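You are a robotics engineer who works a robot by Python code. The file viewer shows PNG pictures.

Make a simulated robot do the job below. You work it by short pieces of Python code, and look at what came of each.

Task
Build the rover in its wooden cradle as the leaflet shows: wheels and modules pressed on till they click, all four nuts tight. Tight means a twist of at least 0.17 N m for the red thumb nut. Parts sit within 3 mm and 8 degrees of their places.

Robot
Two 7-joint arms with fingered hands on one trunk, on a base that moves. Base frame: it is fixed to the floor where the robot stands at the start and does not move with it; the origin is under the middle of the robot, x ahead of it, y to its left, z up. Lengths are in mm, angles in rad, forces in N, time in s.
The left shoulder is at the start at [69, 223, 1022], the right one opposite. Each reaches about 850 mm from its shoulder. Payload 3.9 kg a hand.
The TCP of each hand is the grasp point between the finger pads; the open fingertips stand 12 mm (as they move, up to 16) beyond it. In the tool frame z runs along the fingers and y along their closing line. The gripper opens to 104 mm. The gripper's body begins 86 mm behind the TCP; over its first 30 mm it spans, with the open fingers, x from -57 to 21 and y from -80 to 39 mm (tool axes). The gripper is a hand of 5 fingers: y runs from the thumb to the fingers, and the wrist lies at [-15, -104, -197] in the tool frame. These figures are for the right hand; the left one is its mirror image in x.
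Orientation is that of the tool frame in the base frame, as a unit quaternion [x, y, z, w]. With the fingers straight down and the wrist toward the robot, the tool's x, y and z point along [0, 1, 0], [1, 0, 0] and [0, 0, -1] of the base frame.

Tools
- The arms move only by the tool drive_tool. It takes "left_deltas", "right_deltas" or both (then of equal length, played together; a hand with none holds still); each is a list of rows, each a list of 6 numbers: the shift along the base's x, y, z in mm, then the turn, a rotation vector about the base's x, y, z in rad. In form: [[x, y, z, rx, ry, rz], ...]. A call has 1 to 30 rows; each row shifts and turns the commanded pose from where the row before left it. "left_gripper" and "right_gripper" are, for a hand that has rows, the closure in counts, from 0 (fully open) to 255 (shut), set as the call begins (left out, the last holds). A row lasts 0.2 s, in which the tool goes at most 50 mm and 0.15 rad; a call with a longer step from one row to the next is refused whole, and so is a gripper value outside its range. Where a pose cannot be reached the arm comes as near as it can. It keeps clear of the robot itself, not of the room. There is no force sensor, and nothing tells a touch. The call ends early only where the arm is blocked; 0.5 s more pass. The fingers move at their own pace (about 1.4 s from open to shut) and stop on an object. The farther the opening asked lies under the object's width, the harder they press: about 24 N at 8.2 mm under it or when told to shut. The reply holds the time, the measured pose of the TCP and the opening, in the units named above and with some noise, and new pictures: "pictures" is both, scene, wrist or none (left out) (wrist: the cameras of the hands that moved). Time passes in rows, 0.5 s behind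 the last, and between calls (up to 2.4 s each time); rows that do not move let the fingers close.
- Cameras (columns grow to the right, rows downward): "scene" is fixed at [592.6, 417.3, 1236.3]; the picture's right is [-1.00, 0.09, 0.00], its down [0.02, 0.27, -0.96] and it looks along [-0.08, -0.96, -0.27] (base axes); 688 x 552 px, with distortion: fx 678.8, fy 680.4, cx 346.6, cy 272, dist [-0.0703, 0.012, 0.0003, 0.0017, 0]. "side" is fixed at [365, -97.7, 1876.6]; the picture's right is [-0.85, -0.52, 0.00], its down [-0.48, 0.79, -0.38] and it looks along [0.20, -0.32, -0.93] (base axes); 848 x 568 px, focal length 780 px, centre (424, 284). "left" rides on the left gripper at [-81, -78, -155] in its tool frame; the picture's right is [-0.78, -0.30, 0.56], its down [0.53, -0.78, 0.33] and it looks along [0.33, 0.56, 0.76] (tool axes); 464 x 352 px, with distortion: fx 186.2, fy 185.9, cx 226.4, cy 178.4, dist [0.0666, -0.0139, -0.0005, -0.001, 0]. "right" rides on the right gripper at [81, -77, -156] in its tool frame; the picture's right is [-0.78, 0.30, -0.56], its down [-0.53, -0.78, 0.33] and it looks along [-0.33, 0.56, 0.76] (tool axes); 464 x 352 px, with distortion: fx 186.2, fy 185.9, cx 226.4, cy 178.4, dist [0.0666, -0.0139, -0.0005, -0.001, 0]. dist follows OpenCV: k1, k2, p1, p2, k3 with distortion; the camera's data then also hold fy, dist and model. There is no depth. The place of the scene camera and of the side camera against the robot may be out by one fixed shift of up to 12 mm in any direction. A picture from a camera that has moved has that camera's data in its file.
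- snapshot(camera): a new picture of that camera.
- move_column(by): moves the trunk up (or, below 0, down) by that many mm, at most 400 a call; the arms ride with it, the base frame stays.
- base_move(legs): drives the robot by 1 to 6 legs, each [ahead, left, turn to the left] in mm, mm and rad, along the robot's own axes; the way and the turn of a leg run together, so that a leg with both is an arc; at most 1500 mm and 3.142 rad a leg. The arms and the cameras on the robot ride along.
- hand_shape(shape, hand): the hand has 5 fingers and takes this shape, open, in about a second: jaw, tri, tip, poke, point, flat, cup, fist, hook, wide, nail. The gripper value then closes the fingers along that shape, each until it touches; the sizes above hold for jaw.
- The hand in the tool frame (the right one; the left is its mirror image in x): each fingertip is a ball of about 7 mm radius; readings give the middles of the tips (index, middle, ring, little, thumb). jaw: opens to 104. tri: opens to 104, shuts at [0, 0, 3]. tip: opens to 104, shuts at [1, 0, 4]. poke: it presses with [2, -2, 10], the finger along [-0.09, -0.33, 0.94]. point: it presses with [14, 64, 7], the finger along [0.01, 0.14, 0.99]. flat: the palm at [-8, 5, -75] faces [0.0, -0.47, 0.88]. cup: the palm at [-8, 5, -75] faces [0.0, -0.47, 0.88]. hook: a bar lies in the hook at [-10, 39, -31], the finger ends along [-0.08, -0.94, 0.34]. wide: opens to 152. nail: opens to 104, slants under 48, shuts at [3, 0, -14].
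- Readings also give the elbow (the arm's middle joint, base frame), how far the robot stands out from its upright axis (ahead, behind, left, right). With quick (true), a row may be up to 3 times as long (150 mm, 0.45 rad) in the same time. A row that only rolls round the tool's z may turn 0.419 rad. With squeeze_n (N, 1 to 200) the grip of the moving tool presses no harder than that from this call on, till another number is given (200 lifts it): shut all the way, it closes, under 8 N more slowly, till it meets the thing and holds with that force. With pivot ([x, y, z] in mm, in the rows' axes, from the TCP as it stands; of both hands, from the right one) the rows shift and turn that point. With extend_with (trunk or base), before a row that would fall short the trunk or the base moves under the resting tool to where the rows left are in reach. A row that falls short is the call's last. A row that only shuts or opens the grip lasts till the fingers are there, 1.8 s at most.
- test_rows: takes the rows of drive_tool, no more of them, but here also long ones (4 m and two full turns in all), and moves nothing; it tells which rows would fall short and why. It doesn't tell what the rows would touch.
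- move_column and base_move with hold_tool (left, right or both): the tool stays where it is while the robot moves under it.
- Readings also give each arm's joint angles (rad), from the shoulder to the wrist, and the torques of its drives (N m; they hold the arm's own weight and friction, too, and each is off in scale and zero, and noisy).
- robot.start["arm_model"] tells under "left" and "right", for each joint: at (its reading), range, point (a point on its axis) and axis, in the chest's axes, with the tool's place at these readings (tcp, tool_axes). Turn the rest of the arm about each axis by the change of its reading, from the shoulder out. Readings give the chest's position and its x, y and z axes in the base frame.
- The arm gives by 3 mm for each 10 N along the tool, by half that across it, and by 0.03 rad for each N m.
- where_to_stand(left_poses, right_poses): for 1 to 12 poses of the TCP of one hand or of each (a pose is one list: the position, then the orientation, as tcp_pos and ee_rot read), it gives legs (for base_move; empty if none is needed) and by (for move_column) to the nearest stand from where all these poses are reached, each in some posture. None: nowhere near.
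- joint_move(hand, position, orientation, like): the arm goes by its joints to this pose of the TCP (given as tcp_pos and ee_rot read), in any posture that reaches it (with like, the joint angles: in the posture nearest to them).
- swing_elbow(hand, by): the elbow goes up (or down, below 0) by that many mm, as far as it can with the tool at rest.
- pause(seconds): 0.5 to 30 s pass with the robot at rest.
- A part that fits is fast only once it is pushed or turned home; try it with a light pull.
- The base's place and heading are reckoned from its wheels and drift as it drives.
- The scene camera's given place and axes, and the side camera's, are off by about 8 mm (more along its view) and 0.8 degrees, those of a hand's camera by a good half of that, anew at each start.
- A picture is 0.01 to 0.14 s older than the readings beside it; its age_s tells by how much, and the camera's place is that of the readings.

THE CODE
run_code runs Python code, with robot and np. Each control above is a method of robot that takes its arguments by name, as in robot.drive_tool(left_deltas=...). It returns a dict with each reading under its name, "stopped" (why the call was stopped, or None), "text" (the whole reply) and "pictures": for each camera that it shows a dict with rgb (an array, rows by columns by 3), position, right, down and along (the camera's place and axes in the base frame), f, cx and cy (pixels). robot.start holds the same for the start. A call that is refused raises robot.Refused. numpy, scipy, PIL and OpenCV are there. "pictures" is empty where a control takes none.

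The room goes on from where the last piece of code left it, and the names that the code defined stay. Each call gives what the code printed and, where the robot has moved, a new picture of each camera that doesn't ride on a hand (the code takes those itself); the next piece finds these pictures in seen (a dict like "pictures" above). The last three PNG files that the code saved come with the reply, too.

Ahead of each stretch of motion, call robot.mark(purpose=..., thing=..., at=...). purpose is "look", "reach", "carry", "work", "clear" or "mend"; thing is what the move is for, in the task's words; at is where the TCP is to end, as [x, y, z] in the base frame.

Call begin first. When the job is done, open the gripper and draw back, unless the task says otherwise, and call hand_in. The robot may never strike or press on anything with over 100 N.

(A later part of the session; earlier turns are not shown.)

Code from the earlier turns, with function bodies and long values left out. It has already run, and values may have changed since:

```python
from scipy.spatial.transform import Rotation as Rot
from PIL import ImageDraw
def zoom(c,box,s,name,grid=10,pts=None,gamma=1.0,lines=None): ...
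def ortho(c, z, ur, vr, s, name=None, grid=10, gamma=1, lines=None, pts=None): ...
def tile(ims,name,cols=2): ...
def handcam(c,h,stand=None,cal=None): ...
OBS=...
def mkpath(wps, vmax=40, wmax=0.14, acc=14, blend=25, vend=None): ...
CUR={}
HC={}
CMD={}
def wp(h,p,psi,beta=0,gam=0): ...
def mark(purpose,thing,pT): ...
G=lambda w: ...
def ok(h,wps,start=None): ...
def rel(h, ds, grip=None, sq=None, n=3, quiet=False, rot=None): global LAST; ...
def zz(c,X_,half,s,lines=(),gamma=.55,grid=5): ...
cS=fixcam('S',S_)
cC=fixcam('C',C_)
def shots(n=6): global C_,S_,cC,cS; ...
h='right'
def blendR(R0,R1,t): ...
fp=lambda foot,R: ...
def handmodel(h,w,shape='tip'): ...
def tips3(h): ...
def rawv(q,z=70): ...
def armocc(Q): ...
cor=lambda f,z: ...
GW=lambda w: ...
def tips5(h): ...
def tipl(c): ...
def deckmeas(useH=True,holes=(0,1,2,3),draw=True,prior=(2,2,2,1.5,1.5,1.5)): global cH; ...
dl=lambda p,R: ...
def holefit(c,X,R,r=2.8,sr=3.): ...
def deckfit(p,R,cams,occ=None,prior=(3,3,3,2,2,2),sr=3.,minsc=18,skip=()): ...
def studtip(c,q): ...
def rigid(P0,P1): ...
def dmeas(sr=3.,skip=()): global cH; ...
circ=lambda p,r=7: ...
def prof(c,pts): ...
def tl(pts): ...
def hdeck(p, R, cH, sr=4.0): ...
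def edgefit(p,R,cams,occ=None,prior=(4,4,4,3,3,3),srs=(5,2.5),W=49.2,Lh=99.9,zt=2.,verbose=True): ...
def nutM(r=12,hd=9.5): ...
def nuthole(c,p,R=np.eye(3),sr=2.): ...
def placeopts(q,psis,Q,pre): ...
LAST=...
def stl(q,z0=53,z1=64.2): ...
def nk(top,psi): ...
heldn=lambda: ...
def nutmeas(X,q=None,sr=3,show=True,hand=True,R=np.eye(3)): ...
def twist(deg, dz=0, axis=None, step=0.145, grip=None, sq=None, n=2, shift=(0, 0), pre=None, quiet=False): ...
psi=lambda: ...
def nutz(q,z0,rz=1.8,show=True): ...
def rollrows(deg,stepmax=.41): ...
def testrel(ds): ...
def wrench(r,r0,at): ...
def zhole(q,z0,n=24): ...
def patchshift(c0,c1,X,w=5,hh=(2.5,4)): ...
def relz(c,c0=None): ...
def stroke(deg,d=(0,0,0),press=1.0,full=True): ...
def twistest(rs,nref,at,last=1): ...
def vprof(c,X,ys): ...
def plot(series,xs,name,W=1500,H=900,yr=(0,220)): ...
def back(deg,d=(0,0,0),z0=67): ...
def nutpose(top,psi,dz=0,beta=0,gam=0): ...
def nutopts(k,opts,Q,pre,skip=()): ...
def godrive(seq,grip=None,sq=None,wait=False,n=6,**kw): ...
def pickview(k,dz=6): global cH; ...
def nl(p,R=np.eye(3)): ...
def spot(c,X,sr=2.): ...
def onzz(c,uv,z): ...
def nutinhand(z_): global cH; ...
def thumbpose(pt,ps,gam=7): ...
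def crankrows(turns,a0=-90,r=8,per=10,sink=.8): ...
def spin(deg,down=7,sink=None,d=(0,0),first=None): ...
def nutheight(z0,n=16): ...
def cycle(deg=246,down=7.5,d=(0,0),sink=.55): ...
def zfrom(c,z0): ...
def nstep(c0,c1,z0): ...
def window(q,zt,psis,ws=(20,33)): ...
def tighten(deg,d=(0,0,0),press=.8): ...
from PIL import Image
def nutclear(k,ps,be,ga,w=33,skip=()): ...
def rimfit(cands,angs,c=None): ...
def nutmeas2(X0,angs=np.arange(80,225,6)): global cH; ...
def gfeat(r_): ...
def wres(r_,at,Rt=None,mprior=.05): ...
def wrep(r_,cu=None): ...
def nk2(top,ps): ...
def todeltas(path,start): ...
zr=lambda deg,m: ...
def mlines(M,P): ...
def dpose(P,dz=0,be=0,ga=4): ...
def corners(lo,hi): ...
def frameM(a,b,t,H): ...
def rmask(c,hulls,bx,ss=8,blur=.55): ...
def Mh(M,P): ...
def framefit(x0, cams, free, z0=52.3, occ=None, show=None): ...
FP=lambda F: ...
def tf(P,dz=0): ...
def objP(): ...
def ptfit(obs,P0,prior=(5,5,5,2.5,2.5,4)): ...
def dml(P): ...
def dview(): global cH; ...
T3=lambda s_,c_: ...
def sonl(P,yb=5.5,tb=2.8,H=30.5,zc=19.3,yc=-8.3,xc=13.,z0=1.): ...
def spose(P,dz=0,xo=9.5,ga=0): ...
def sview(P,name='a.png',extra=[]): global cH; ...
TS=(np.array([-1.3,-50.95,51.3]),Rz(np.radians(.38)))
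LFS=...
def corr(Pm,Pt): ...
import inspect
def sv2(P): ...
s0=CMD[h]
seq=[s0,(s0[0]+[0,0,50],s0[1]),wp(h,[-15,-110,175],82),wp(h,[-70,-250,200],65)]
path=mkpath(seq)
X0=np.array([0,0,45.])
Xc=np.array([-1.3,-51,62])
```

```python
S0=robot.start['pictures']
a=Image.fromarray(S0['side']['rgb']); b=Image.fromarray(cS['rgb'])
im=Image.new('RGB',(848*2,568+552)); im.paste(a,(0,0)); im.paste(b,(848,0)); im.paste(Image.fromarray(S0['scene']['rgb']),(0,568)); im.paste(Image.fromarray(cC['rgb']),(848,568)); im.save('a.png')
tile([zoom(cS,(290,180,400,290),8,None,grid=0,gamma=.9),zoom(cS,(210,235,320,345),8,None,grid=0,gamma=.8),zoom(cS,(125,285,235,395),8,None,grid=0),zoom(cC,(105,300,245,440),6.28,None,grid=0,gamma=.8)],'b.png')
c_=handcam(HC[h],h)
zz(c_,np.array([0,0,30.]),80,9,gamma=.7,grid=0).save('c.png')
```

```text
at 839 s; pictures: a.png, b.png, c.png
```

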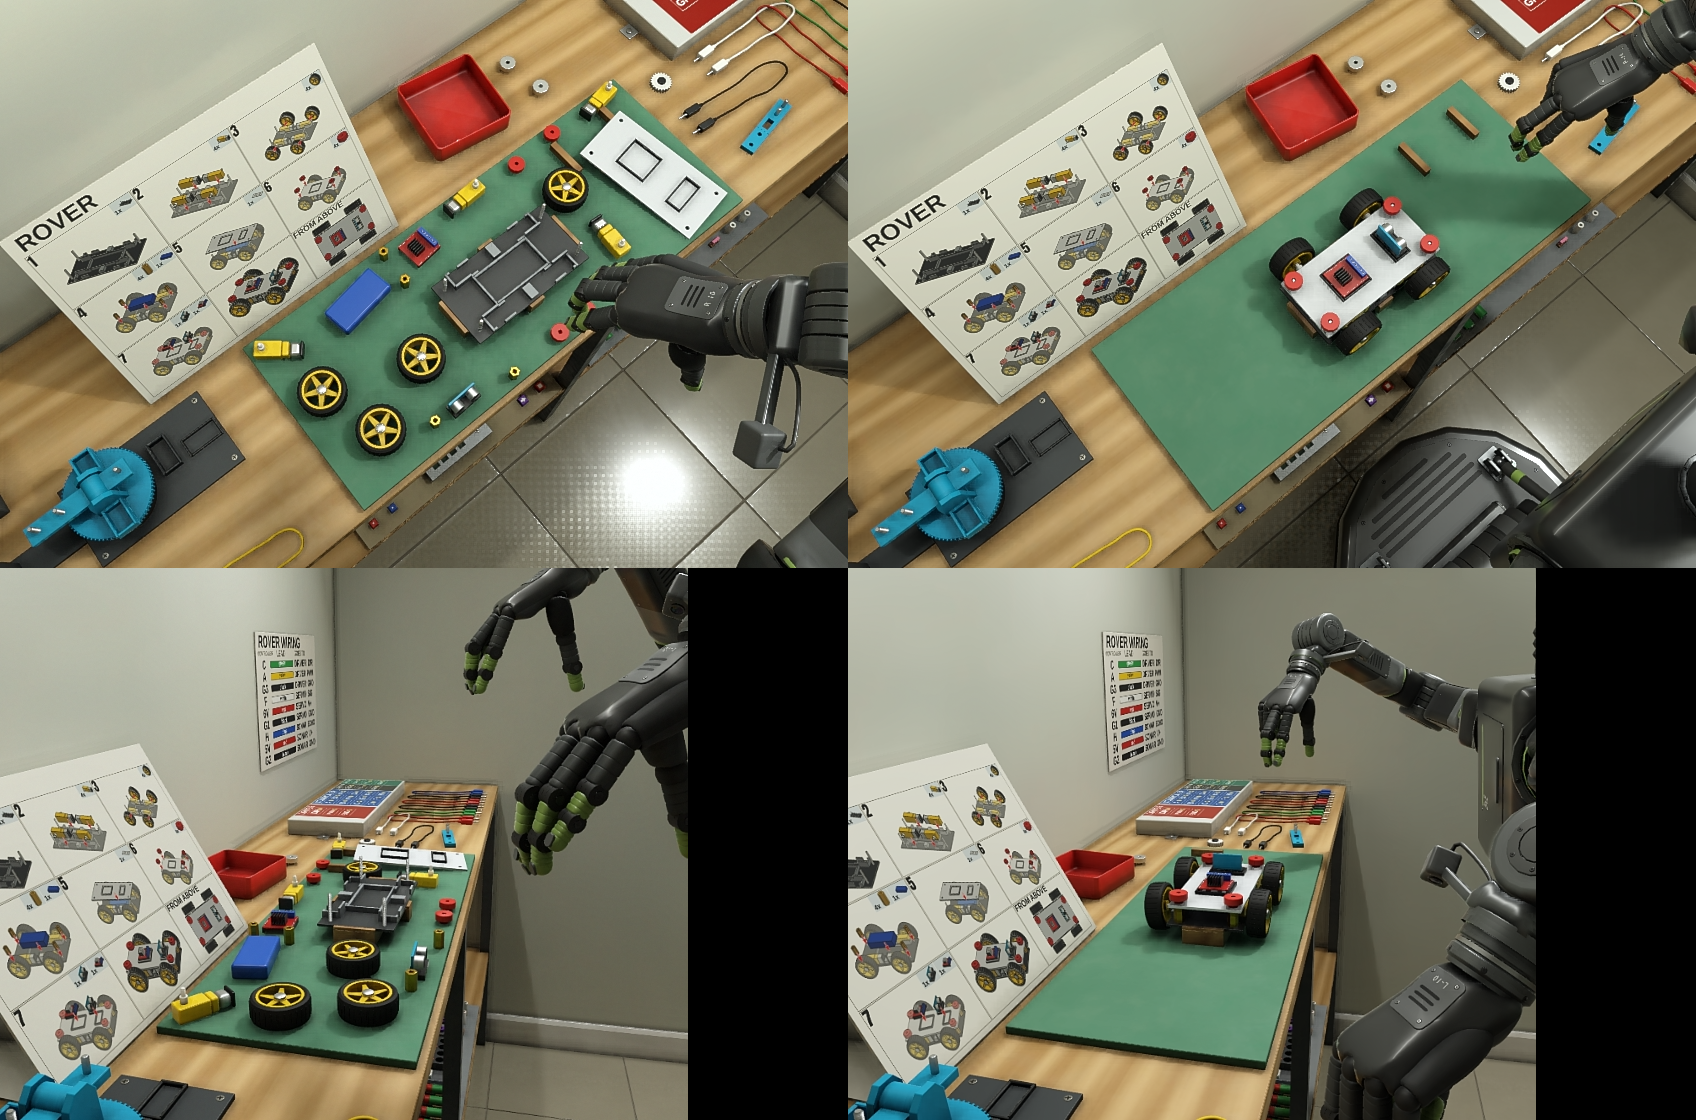

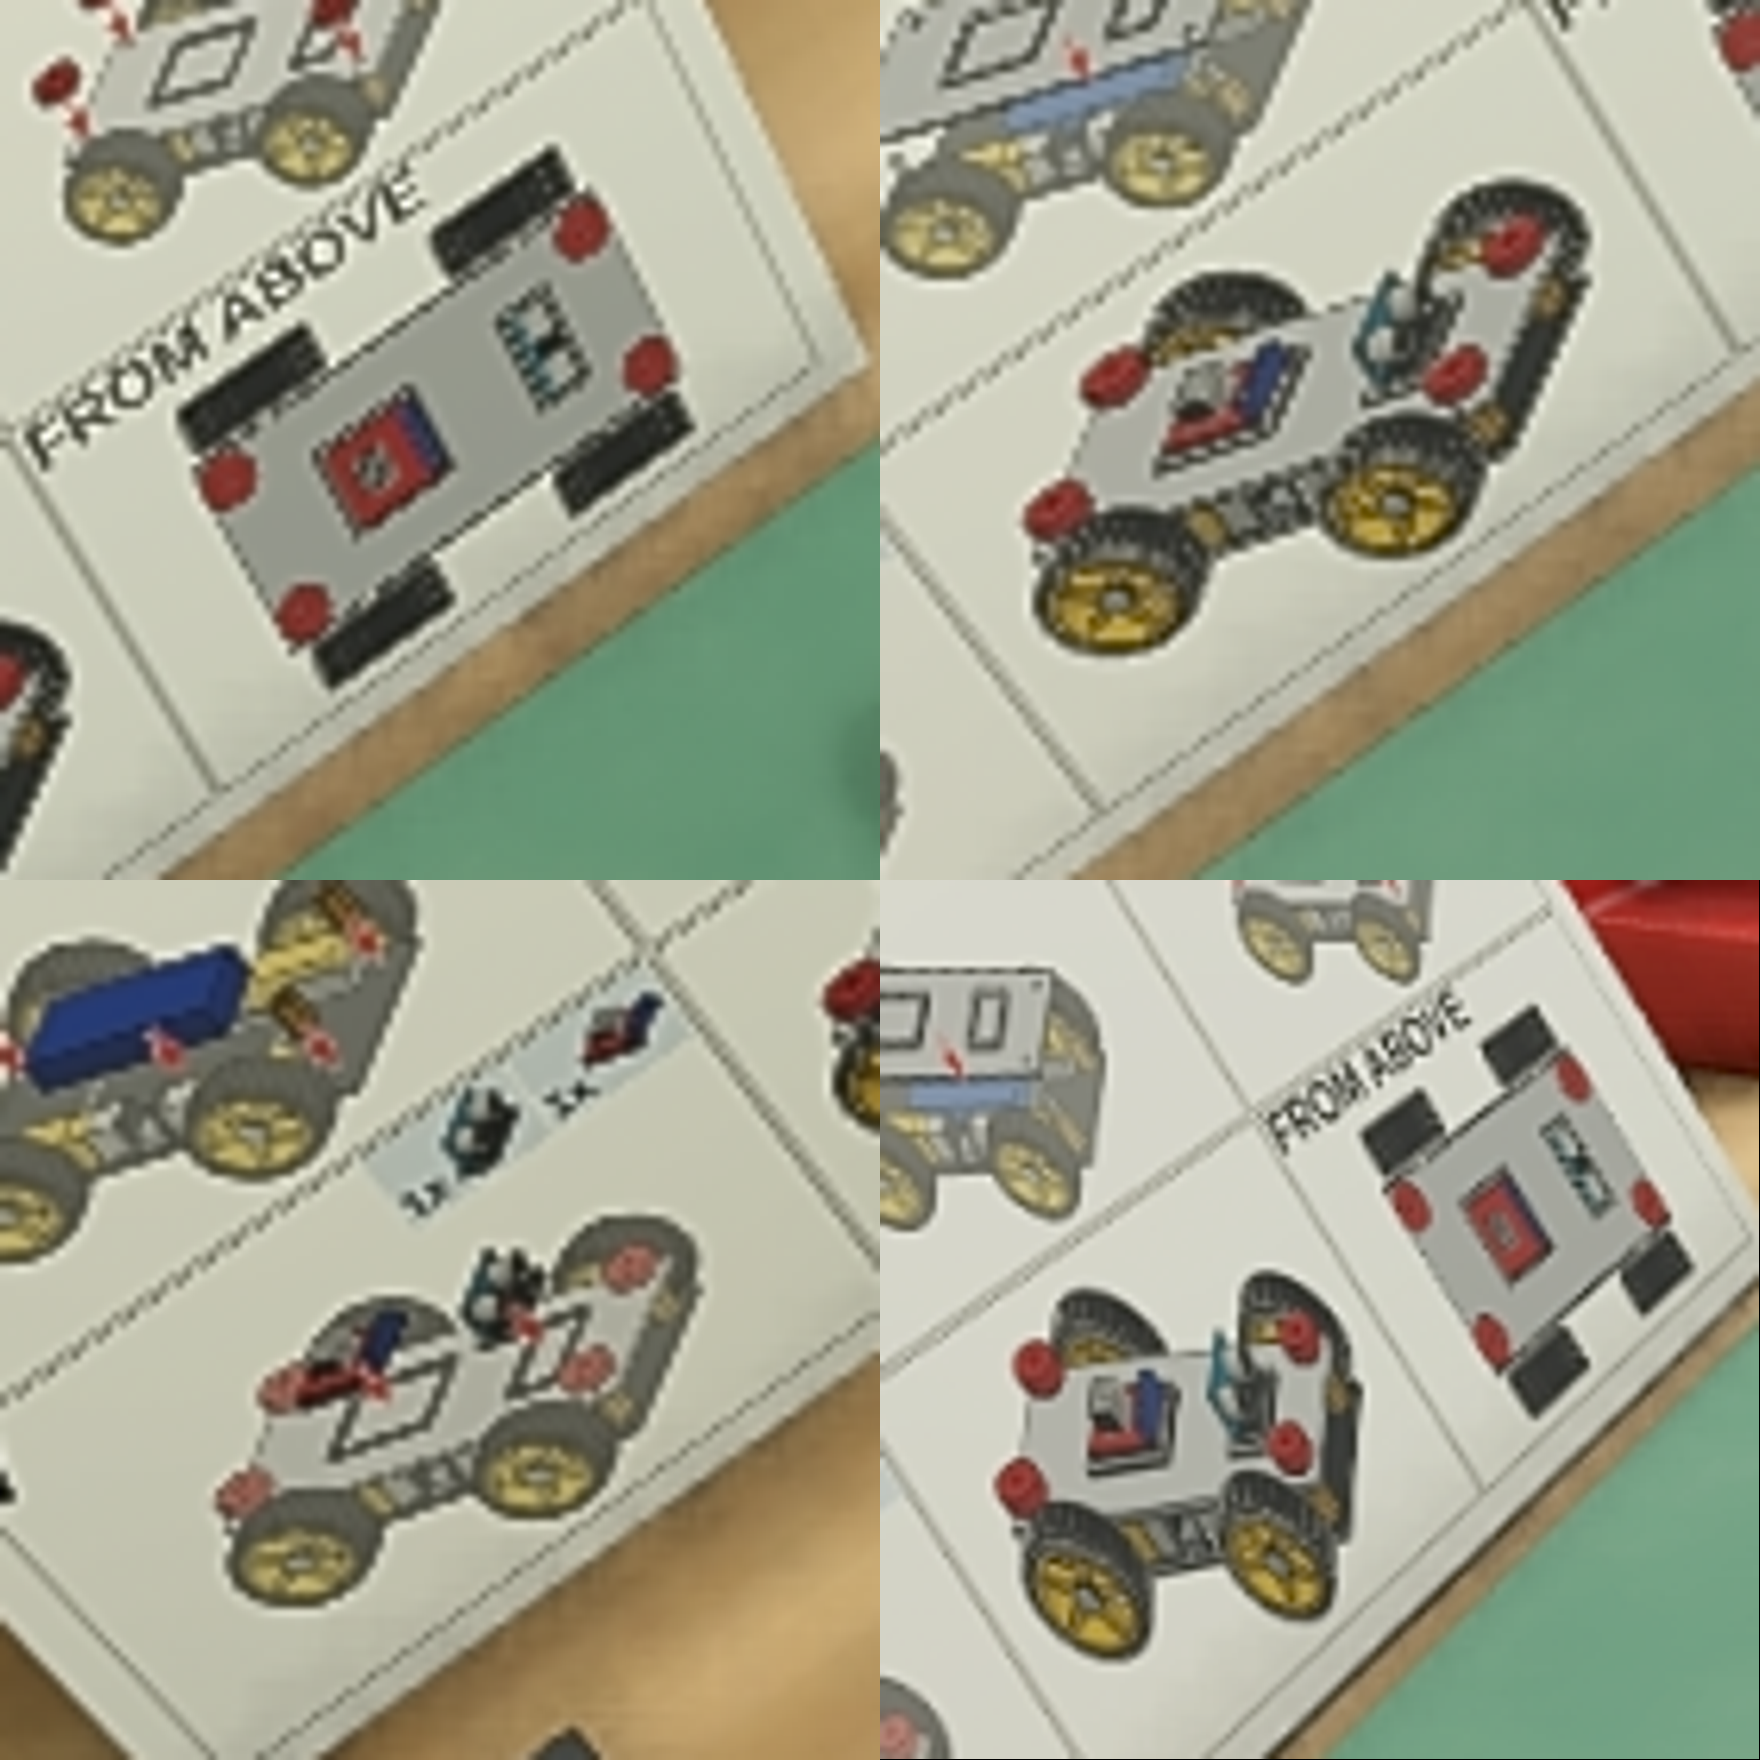

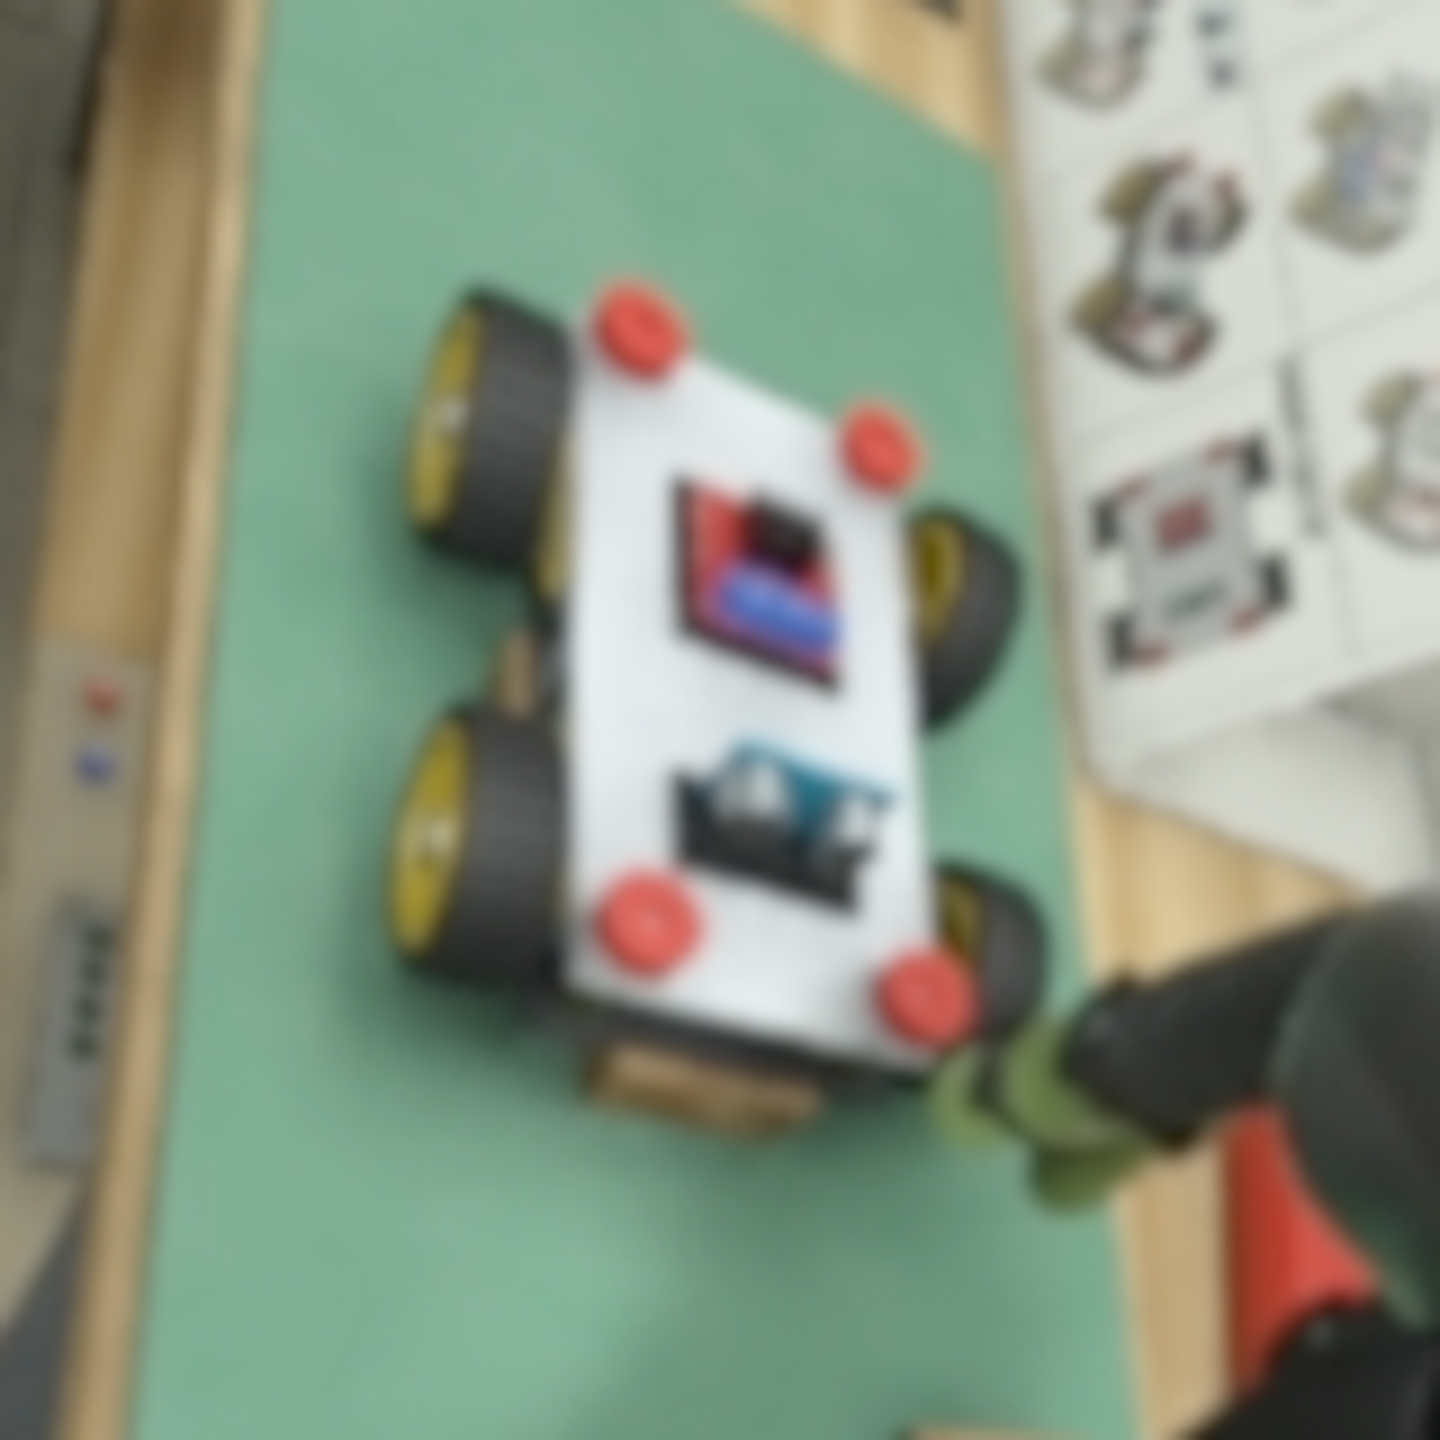

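```python
t=np.linspace(0,6.29,49)
def nutc(c,p):
    # centroid of the red top in an ortho view at the nut's top height
    im=np.array(ortho(c,66.2,(p[0]-16,p[0]+16),(p[1]-16,p[1]+16),8,grid=0)).astype(float)
    m=(im[...,0]>150)&(im[...,0]>1.6*im[...,1]); 
    import scipy.ndimage as ndi
    m=ndi.binary_fill_holes(m); yy,xx=np.nonzero(m); return np.array([p[0]+16-(yy.mean()+.5)/8,p[1]+16-(xx.mean()+.5)/8]),np.sqrt(m.sum()/np.pi)/8
NC=[]
for p in [(37,88.5),(-37,88.5),(37,-88.5),(-37,-88.5)]:
    q,r=nutc(cS,p); NC.append(q); print(p,q.round(1),round(r,1))
NC=np.array(NC); c0=NC.mean(0); d=(NC[0]+NC[1]-NC[2]-NC[3])/2; yaw=np.degrees(np.arctan2(-d[0],d[1])); print('centre',c0.round(2),'yaw',round(yaw,2))
Rr=Rot.from_euler('z',yaw,degrees=True).as_matrix(); L=[]
for su in (1,-1):
    for sv in (1,-1):
        for uu in (66.7-13,66.7+13):
            L.append(np.c_[np.full(49,su*uu),sv*62+32.5*np.cos(t),35.5+32.5*np.sin(t)]@Rr.T+[c0[0],c0[1],0])
tile([zz(cS,X0,100,5,lines=L,gamma=.6,grid=0),zz(cC,X0,90,5.5,lines=L,gamma=.5,grid=0)],'a.png')
c0C=dict(cC); c0C['rgb']=S0['scene']['rgb']; c0S=dict(cS); c0S['rgb']=S0['side']['rgb']
Xe=np.array([0,100,18.])
tile([zz(c0C,Xe,70,6,gamma=.55,grid=0),zz(cC,Xe,70,6,gamma=.55,grid=0),zz(c0S,Xe,52,8,gamma=.6,grid=0),zz(cS,Xe,52,8,gamma=.6,grid=0)],'b.png')
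```

```text
(37, 88.5) [35.3 88.5] 12.1
(-37, 88.5) [-38.8  88.5] 11.9
(37, -88.5) [ 35.9 -87.4] 11.9
(-37, -88.5) [-38.3 -87.9] 12.1
centre [-1.46  0.41] yaw 0.17
at 839 s; pictures: a.png, b.png
```

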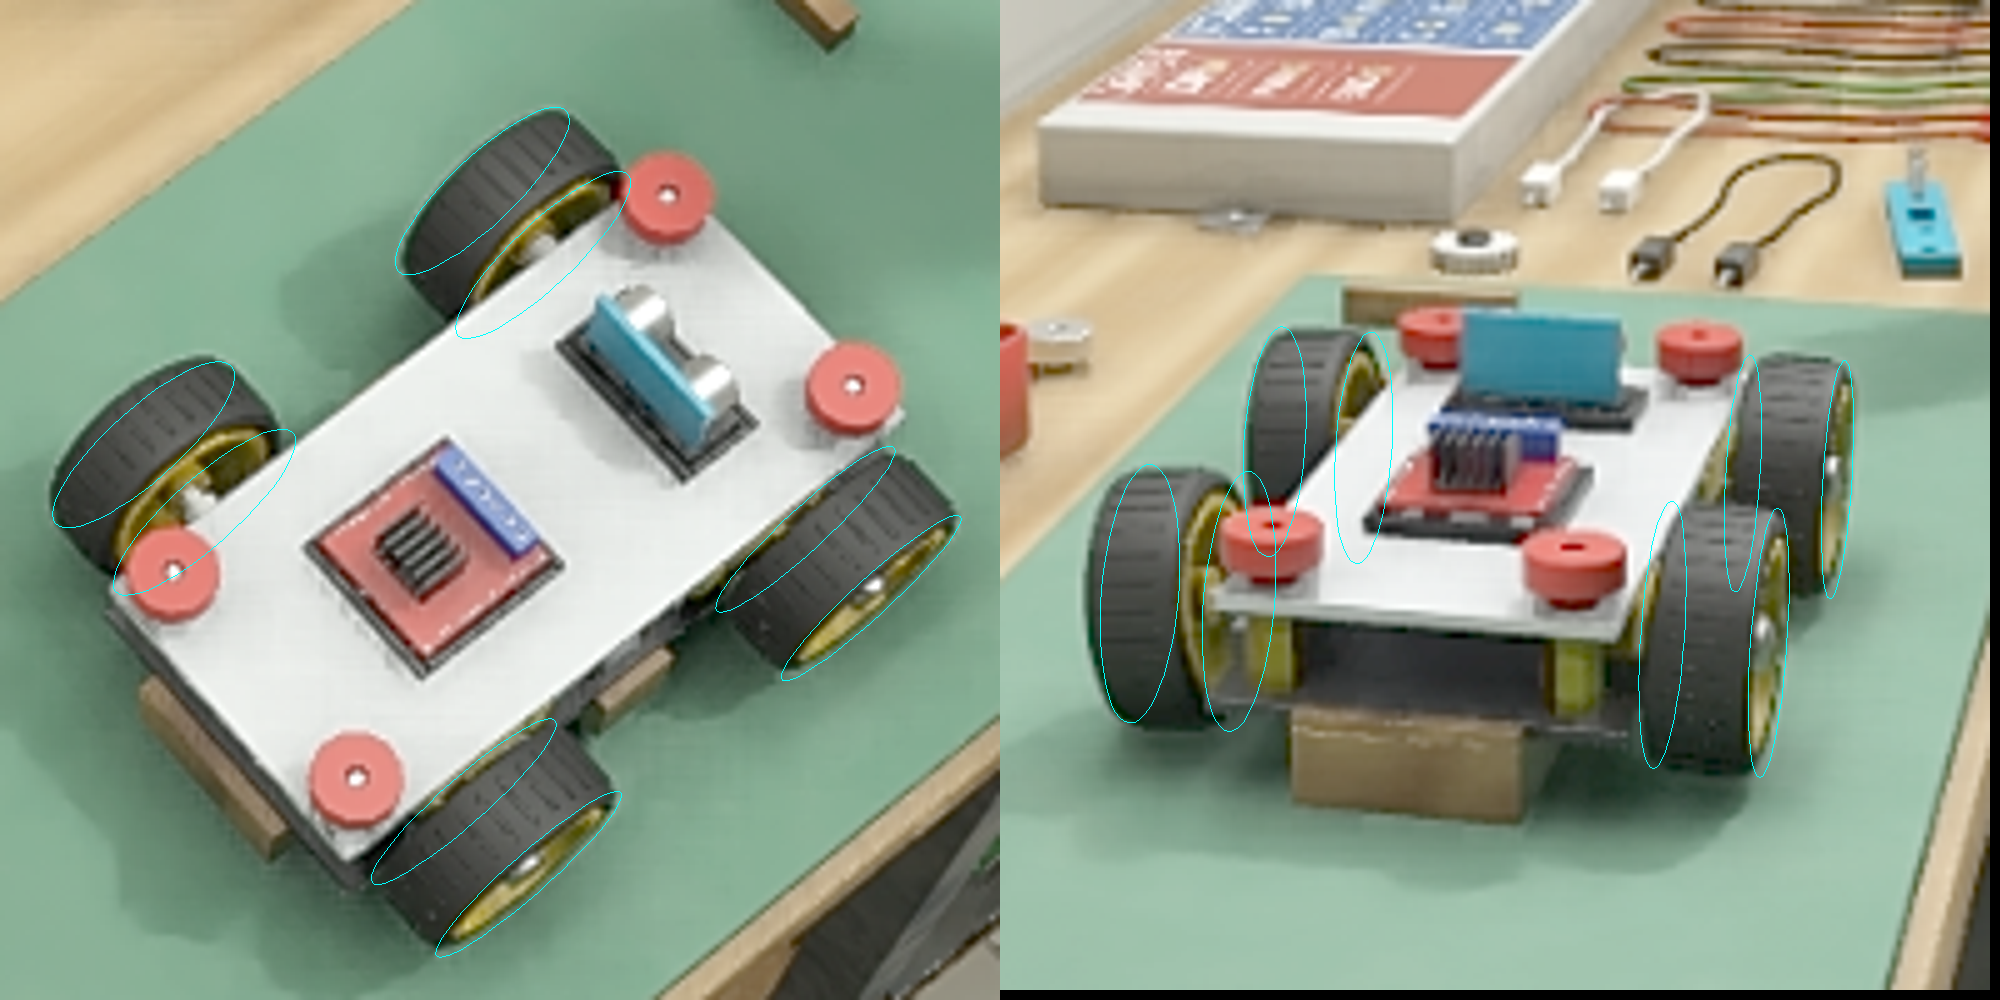

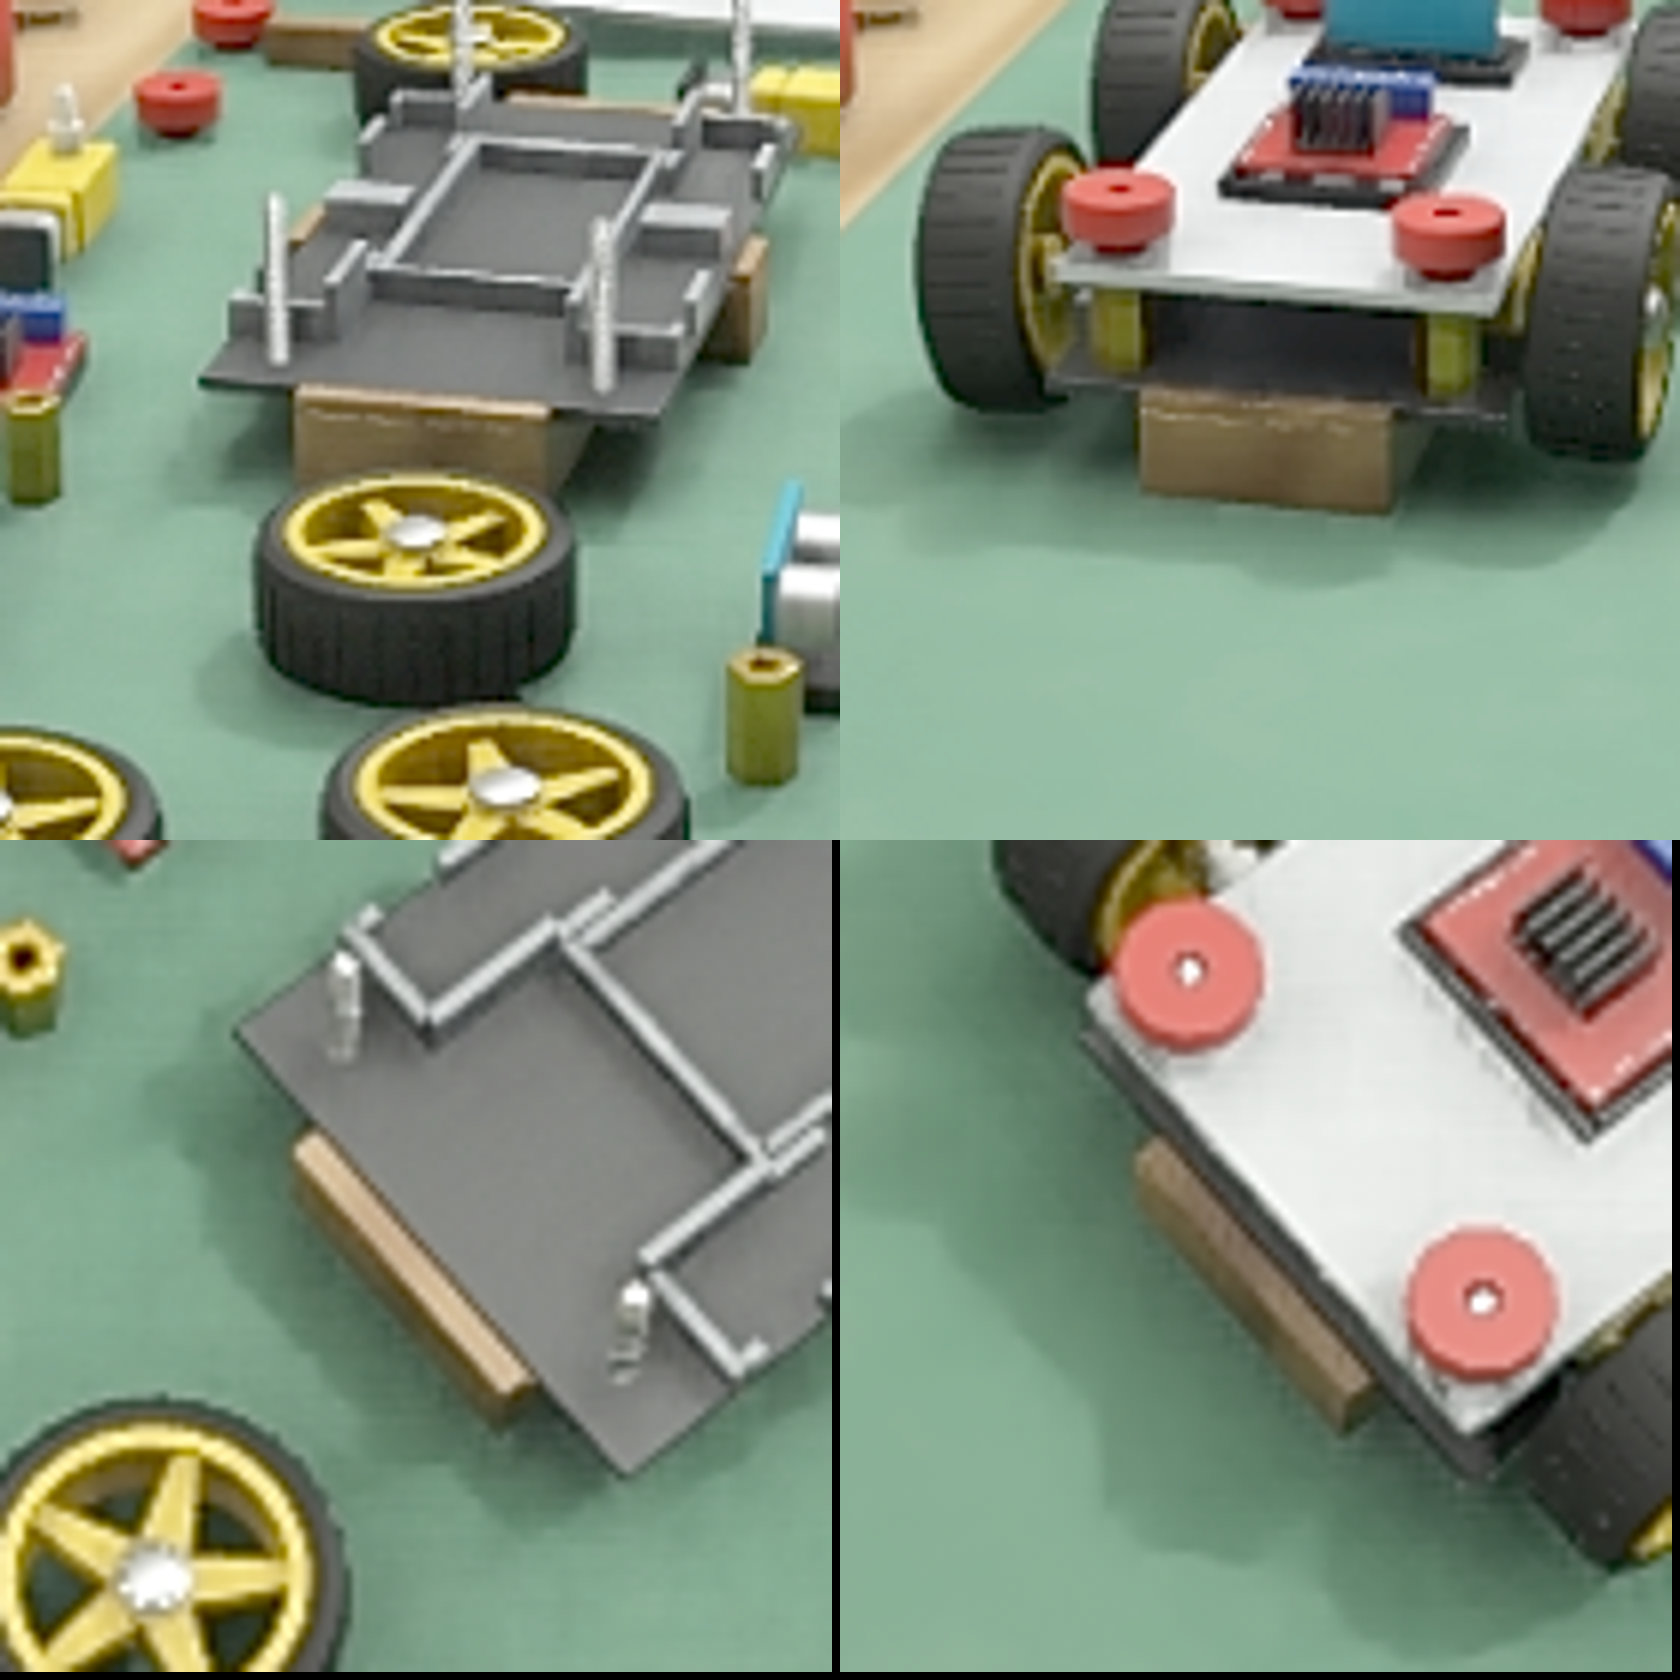

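```python
def iscam(x): return isinstance(x,dict) and 'rgb' in x
for k,v in list(globals().items()):
    try:
        if iscam(v): print('cam',k,v['rgb'].shape)
        elif isinstance(v,(tuple,list)) and len(v) and any(iscam(x) for x in v[:4]): print('seq',k,len(v))
        elif isinstance(v,dict) and len(v) and any(iscam(x) or (isinstance(x,(tuple,list)) and len(x) and iscam(x[0])) for x in v.values()): print('dict',k,list(v.keys())[:40])
    except Exception as e: pass
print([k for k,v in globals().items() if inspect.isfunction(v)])
import os,glob; print(sorted(glob.glob('*'))[:80])
print({k:v for k,v in OBS.items()})
```

```text
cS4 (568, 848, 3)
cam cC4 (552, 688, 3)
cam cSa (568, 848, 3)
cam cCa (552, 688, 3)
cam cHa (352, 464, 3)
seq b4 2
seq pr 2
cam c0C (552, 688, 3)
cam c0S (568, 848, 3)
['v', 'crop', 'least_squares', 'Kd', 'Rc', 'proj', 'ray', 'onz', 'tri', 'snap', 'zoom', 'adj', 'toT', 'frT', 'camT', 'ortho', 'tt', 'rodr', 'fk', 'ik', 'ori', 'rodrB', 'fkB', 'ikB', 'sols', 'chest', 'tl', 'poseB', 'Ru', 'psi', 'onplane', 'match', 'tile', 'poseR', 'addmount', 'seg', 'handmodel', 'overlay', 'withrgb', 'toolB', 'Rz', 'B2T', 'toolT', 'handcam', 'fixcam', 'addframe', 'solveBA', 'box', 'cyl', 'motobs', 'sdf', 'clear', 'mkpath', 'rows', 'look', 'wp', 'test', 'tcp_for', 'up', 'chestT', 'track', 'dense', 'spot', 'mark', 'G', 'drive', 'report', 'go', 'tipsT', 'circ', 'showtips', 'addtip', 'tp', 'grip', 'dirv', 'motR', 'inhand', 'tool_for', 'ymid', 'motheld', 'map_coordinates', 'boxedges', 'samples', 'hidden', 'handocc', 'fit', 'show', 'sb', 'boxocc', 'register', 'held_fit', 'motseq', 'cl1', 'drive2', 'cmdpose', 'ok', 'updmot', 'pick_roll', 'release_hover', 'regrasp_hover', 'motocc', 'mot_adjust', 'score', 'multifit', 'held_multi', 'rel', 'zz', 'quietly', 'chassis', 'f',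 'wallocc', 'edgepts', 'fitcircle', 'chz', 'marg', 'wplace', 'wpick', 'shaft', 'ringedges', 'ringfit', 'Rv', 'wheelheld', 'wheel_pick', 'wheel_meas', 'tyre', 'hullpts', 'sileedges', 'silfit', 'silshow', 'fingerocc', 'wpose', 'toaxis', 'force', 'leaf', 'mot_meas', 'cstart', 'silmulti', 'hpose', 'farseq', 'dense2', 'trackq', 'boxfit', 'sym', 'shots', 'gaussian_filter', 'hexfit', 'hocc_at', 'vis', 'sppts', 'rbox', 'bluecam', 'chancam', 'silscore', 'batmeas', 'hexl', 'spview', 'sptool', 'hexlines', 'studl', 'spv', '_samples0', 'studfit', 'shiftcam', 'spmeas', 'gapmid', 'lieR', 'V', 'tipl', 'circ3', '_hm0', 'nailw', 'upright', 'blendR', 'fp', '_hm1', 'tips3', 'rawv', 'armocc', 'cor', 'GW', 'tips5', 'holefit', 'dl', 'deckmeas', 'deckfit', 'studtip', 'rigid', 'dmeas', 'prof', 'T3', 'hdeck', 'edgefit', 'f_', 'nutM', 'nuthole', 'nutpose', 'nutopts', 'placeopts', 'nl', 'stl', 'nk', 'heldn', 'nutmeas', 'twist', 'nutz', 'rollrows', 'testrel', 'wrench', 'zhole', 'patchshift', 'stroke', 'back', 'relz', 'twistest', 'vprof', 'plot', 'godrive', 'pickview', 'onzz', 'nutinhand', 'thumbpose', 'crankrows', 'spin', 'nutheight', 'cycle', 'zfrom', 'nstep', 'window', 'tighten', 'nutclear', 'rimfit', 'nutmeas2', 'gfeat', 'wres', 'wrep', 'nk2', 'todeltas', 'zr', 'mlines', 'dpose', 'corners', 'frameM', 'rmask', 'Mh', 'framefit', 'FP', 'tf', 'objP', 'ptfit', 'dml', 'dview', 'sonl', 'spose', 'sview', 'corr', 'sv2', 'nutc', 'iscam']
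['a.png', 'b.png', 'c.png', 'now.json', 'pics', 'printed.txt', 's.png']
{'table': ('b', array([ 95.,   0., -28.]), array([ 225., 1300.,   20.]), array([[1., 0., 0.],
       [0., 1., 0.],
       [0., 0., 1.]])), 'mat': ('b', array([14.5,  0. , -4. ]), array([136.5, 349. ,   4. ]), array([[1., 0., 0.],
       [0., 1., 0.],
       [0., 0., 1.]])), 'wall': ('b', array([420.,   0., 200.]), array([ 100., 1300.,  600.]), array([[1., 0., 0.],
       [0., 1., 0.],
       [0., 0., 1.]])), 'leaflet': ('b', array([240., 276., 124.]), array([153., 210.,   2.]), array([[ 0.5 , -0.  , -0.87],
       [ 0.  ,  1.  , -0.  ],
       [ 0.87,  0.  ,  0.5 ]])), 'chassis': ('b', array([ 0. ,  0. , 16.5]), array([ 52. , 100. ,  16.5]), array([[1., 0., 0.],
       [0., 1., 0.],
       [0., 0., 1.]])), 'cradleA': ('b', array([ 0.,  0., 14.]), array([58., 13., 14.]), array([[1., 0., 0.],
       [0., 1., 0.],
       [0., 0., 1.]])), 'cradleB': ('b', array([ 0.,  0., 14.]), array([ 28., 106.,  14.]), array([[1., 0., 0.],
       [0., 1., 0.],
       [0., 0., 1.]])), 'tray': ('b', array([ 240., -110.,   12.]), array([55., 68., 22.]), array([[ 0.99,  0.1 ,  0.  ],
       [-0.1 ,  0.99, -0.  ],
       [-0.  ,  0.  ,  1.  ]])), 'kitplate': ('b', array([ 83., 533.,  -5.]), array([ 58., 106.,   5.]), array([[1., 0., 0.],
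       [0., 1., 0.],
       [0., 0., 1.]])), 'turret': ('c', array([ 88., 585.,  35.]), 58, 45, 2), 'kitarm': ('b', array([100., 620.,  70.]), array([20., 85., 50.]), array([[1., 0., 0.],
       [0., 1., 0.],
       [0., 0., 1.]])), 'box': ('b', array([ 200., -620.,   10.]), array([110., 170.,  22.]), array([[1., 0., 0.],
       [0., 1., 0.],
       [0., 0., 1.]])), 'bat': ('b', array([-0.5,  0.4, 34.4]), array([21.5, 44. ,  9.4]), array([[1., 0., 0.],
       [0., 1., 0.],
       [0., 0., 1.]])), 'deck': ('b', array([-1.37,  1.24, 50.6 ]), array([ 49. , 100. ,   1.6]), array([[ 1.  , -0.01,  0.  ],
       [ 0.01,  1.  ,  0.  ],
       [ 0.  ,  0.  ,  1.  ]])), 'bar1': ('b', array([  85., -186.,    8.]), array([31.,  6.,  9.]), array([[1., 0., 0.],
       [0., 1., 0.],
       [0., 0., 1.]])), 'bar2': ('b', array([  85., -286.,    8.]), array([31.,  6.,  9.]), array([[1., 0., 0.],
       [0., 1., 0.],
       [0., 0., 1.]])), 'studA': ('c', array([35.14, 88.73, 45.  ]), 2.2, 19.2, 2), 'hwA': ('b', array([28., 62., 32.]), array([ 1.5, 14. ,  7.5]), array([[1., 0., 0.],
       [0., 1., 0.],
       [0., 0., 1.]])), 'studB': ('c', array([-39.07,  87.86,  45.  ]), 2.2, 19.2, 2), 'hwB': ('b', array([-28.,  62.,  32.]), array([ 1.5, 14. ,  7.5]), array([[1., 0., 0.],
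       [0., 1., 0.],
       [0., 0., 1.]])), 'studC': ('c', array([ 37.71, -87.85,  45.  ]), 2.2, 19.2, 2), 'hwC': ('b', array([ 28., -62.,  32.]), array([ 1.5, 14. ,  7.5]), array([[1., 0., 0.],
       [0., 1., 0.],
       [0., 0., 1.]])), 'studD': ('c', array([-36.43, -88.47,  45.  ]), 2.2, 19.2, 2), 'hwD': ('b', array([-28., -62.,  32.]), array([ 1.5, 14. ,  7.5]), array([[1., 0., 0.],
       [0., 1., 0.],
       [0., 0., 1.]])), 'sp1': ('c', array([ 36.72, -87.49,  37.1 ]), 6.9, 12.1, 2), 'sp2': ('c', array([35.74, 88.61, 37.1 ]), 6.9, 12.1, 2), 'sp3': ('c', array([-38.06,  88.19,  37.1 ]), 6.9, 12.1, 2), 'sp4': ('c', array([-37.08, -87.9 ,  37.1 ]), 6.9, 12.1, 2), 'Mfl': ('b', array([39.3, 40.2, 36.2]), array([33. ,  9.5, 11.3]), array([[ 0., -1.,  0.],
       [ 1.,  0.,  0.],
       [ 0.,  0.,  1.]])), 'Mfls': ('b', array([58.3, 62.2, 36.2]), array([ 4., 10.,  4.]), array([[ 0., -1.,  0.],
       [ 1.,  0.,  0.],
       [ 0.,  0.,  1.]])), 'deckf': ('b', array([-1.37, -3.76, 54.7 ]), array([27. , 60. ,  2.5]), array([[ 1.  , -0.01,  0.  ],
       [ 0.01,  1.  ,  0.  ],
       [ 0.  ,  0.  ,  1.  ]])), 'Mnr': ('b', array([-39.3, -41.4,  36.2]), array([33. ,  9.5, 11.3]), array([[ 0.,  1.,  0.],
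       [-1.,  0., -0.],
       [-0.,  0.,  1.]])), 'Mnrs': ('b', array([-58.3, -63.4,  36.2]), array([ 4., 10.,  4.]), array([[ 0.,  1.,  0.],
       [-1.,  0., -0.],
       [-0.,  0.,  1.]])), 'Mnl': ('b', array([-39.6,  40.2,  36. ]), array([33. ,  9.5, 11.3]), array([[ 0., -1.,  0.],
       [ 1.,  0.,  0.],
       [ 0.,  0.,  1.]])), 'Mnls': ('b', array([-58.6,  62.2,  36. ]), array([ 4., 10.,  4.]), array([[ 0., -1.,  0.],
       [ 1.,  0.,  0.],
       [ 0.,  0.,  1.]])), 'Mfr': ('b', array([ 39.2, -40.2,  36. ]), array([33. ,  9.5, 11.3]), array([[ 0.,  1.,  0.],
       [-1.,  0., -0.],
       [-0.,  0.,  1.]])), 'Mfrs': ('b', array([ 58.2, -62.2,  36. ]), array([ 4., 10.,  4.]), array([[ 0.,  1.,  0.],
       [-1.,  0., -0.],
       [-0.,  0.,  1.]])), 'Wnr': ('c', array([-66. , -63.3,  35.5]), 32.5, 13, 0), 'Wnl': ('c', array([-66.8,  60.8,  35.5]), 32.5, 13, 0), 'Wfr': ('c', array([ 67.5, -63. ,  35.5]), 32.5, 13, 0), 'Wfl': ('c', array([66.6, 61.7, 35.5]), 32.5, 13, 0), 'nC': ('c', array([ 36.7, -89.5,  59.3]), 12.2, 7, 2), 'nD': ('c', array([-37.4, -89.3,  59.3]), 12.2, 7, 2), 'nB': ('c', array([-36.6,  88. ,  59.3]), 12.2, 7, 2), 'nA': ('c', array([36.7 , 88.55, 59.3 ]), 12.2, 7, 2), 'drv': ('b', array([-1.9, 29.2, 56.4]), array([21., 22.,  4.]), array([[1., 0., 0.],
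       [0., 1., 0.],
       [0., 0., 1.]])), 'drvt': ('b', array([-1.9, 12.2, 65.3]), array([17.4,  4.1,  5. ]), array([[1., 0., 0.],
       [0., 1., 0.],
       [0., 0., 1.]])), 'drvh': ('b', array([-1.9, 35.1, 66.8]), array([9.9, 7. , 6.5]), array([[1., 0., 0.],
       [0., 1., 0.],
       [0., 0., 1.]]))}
at 839 s; pictures: none, as the robot has not moved
```

```python
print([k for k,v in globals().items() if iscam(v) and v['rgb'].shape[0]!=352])
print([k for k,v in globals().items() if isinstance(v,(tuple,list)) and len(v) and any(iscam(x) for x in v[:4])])
fs=sorted(glob.glob('pics/*')); print(len(fs),fs[:6],fs[-6:])
```

```text
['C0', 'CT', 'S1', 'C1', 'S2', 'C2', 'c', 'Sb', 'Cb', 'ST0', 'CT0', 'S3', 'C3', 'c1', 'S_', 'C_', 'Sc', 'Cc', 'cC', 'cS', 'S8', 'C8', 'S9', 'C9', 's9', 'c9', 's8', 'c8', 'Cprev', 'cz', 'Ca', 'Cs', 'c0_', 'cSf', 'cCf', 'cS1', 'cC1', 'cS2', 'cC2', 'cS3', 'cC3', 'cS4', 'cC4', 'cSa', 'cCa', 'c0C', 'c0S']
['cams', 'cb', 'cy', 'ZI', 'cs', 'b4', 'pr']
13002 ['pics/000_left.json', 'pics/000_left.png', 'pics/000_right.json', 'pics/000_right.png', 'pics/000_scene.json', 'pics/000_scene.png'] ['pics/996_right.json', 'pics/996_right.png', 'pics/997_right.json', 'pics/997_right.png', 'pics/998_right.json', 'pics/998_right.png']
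at 839 s; pictures: none, as the robot has not moved
```

```python
import json
sc=sorted(glob.glob('pics/*_scene.png'),key=lambda s:int(s.split('/')[1].split('_')[0])); sd=sorted(glob.glob('pics/*_side.png'),key=lambda s:int(s.split('/')[1].split('_')[0]))
print(len(sc),len(sd),sc[-1],open(sc[-1].replace('.png','.json')).read()[:400])
num=lambda s:int(s.split('/')[1].split('_')[0])
XW=np.array([66.,62,36])
idx=np.linspace(len(sc)*.2,len(sc)-1,20).astype(int); ims=[]
for i in idx:
    c_=dict(cC); c_['rgb']=np.array(Image.open(sc[i]).convert('RGB')); im=zz(c_,XW+[-20,0,0],45,4.4,lines=L[:2],gamma=.55,grid=0); ImageDraw.Draw(im).text((4,4),'%d #%d'%(i,num(sc[i])),fill=(255,0,255)); ims.append(im)
tile(ims,'a.png',cols=5)
```

```text
2788 2251 pics/6836_scene.png {"position": [592.6, 417.3, 1236.3], "right": [-0.9962, 0.0866, 0.0], "down": [0.0235, 0.2704, -0.9625], "along": [-0.0834, -0.9589, -0.2714], "f": 678.8, "cx": 346.6, "cy": 272.0, "fy": 680.4, "dist": [-0.0703, 0.012, 0.0003, 0.0017, 0], "model": "radial", "age_s": 0.079}
at 839 s; pictures: a.png
```

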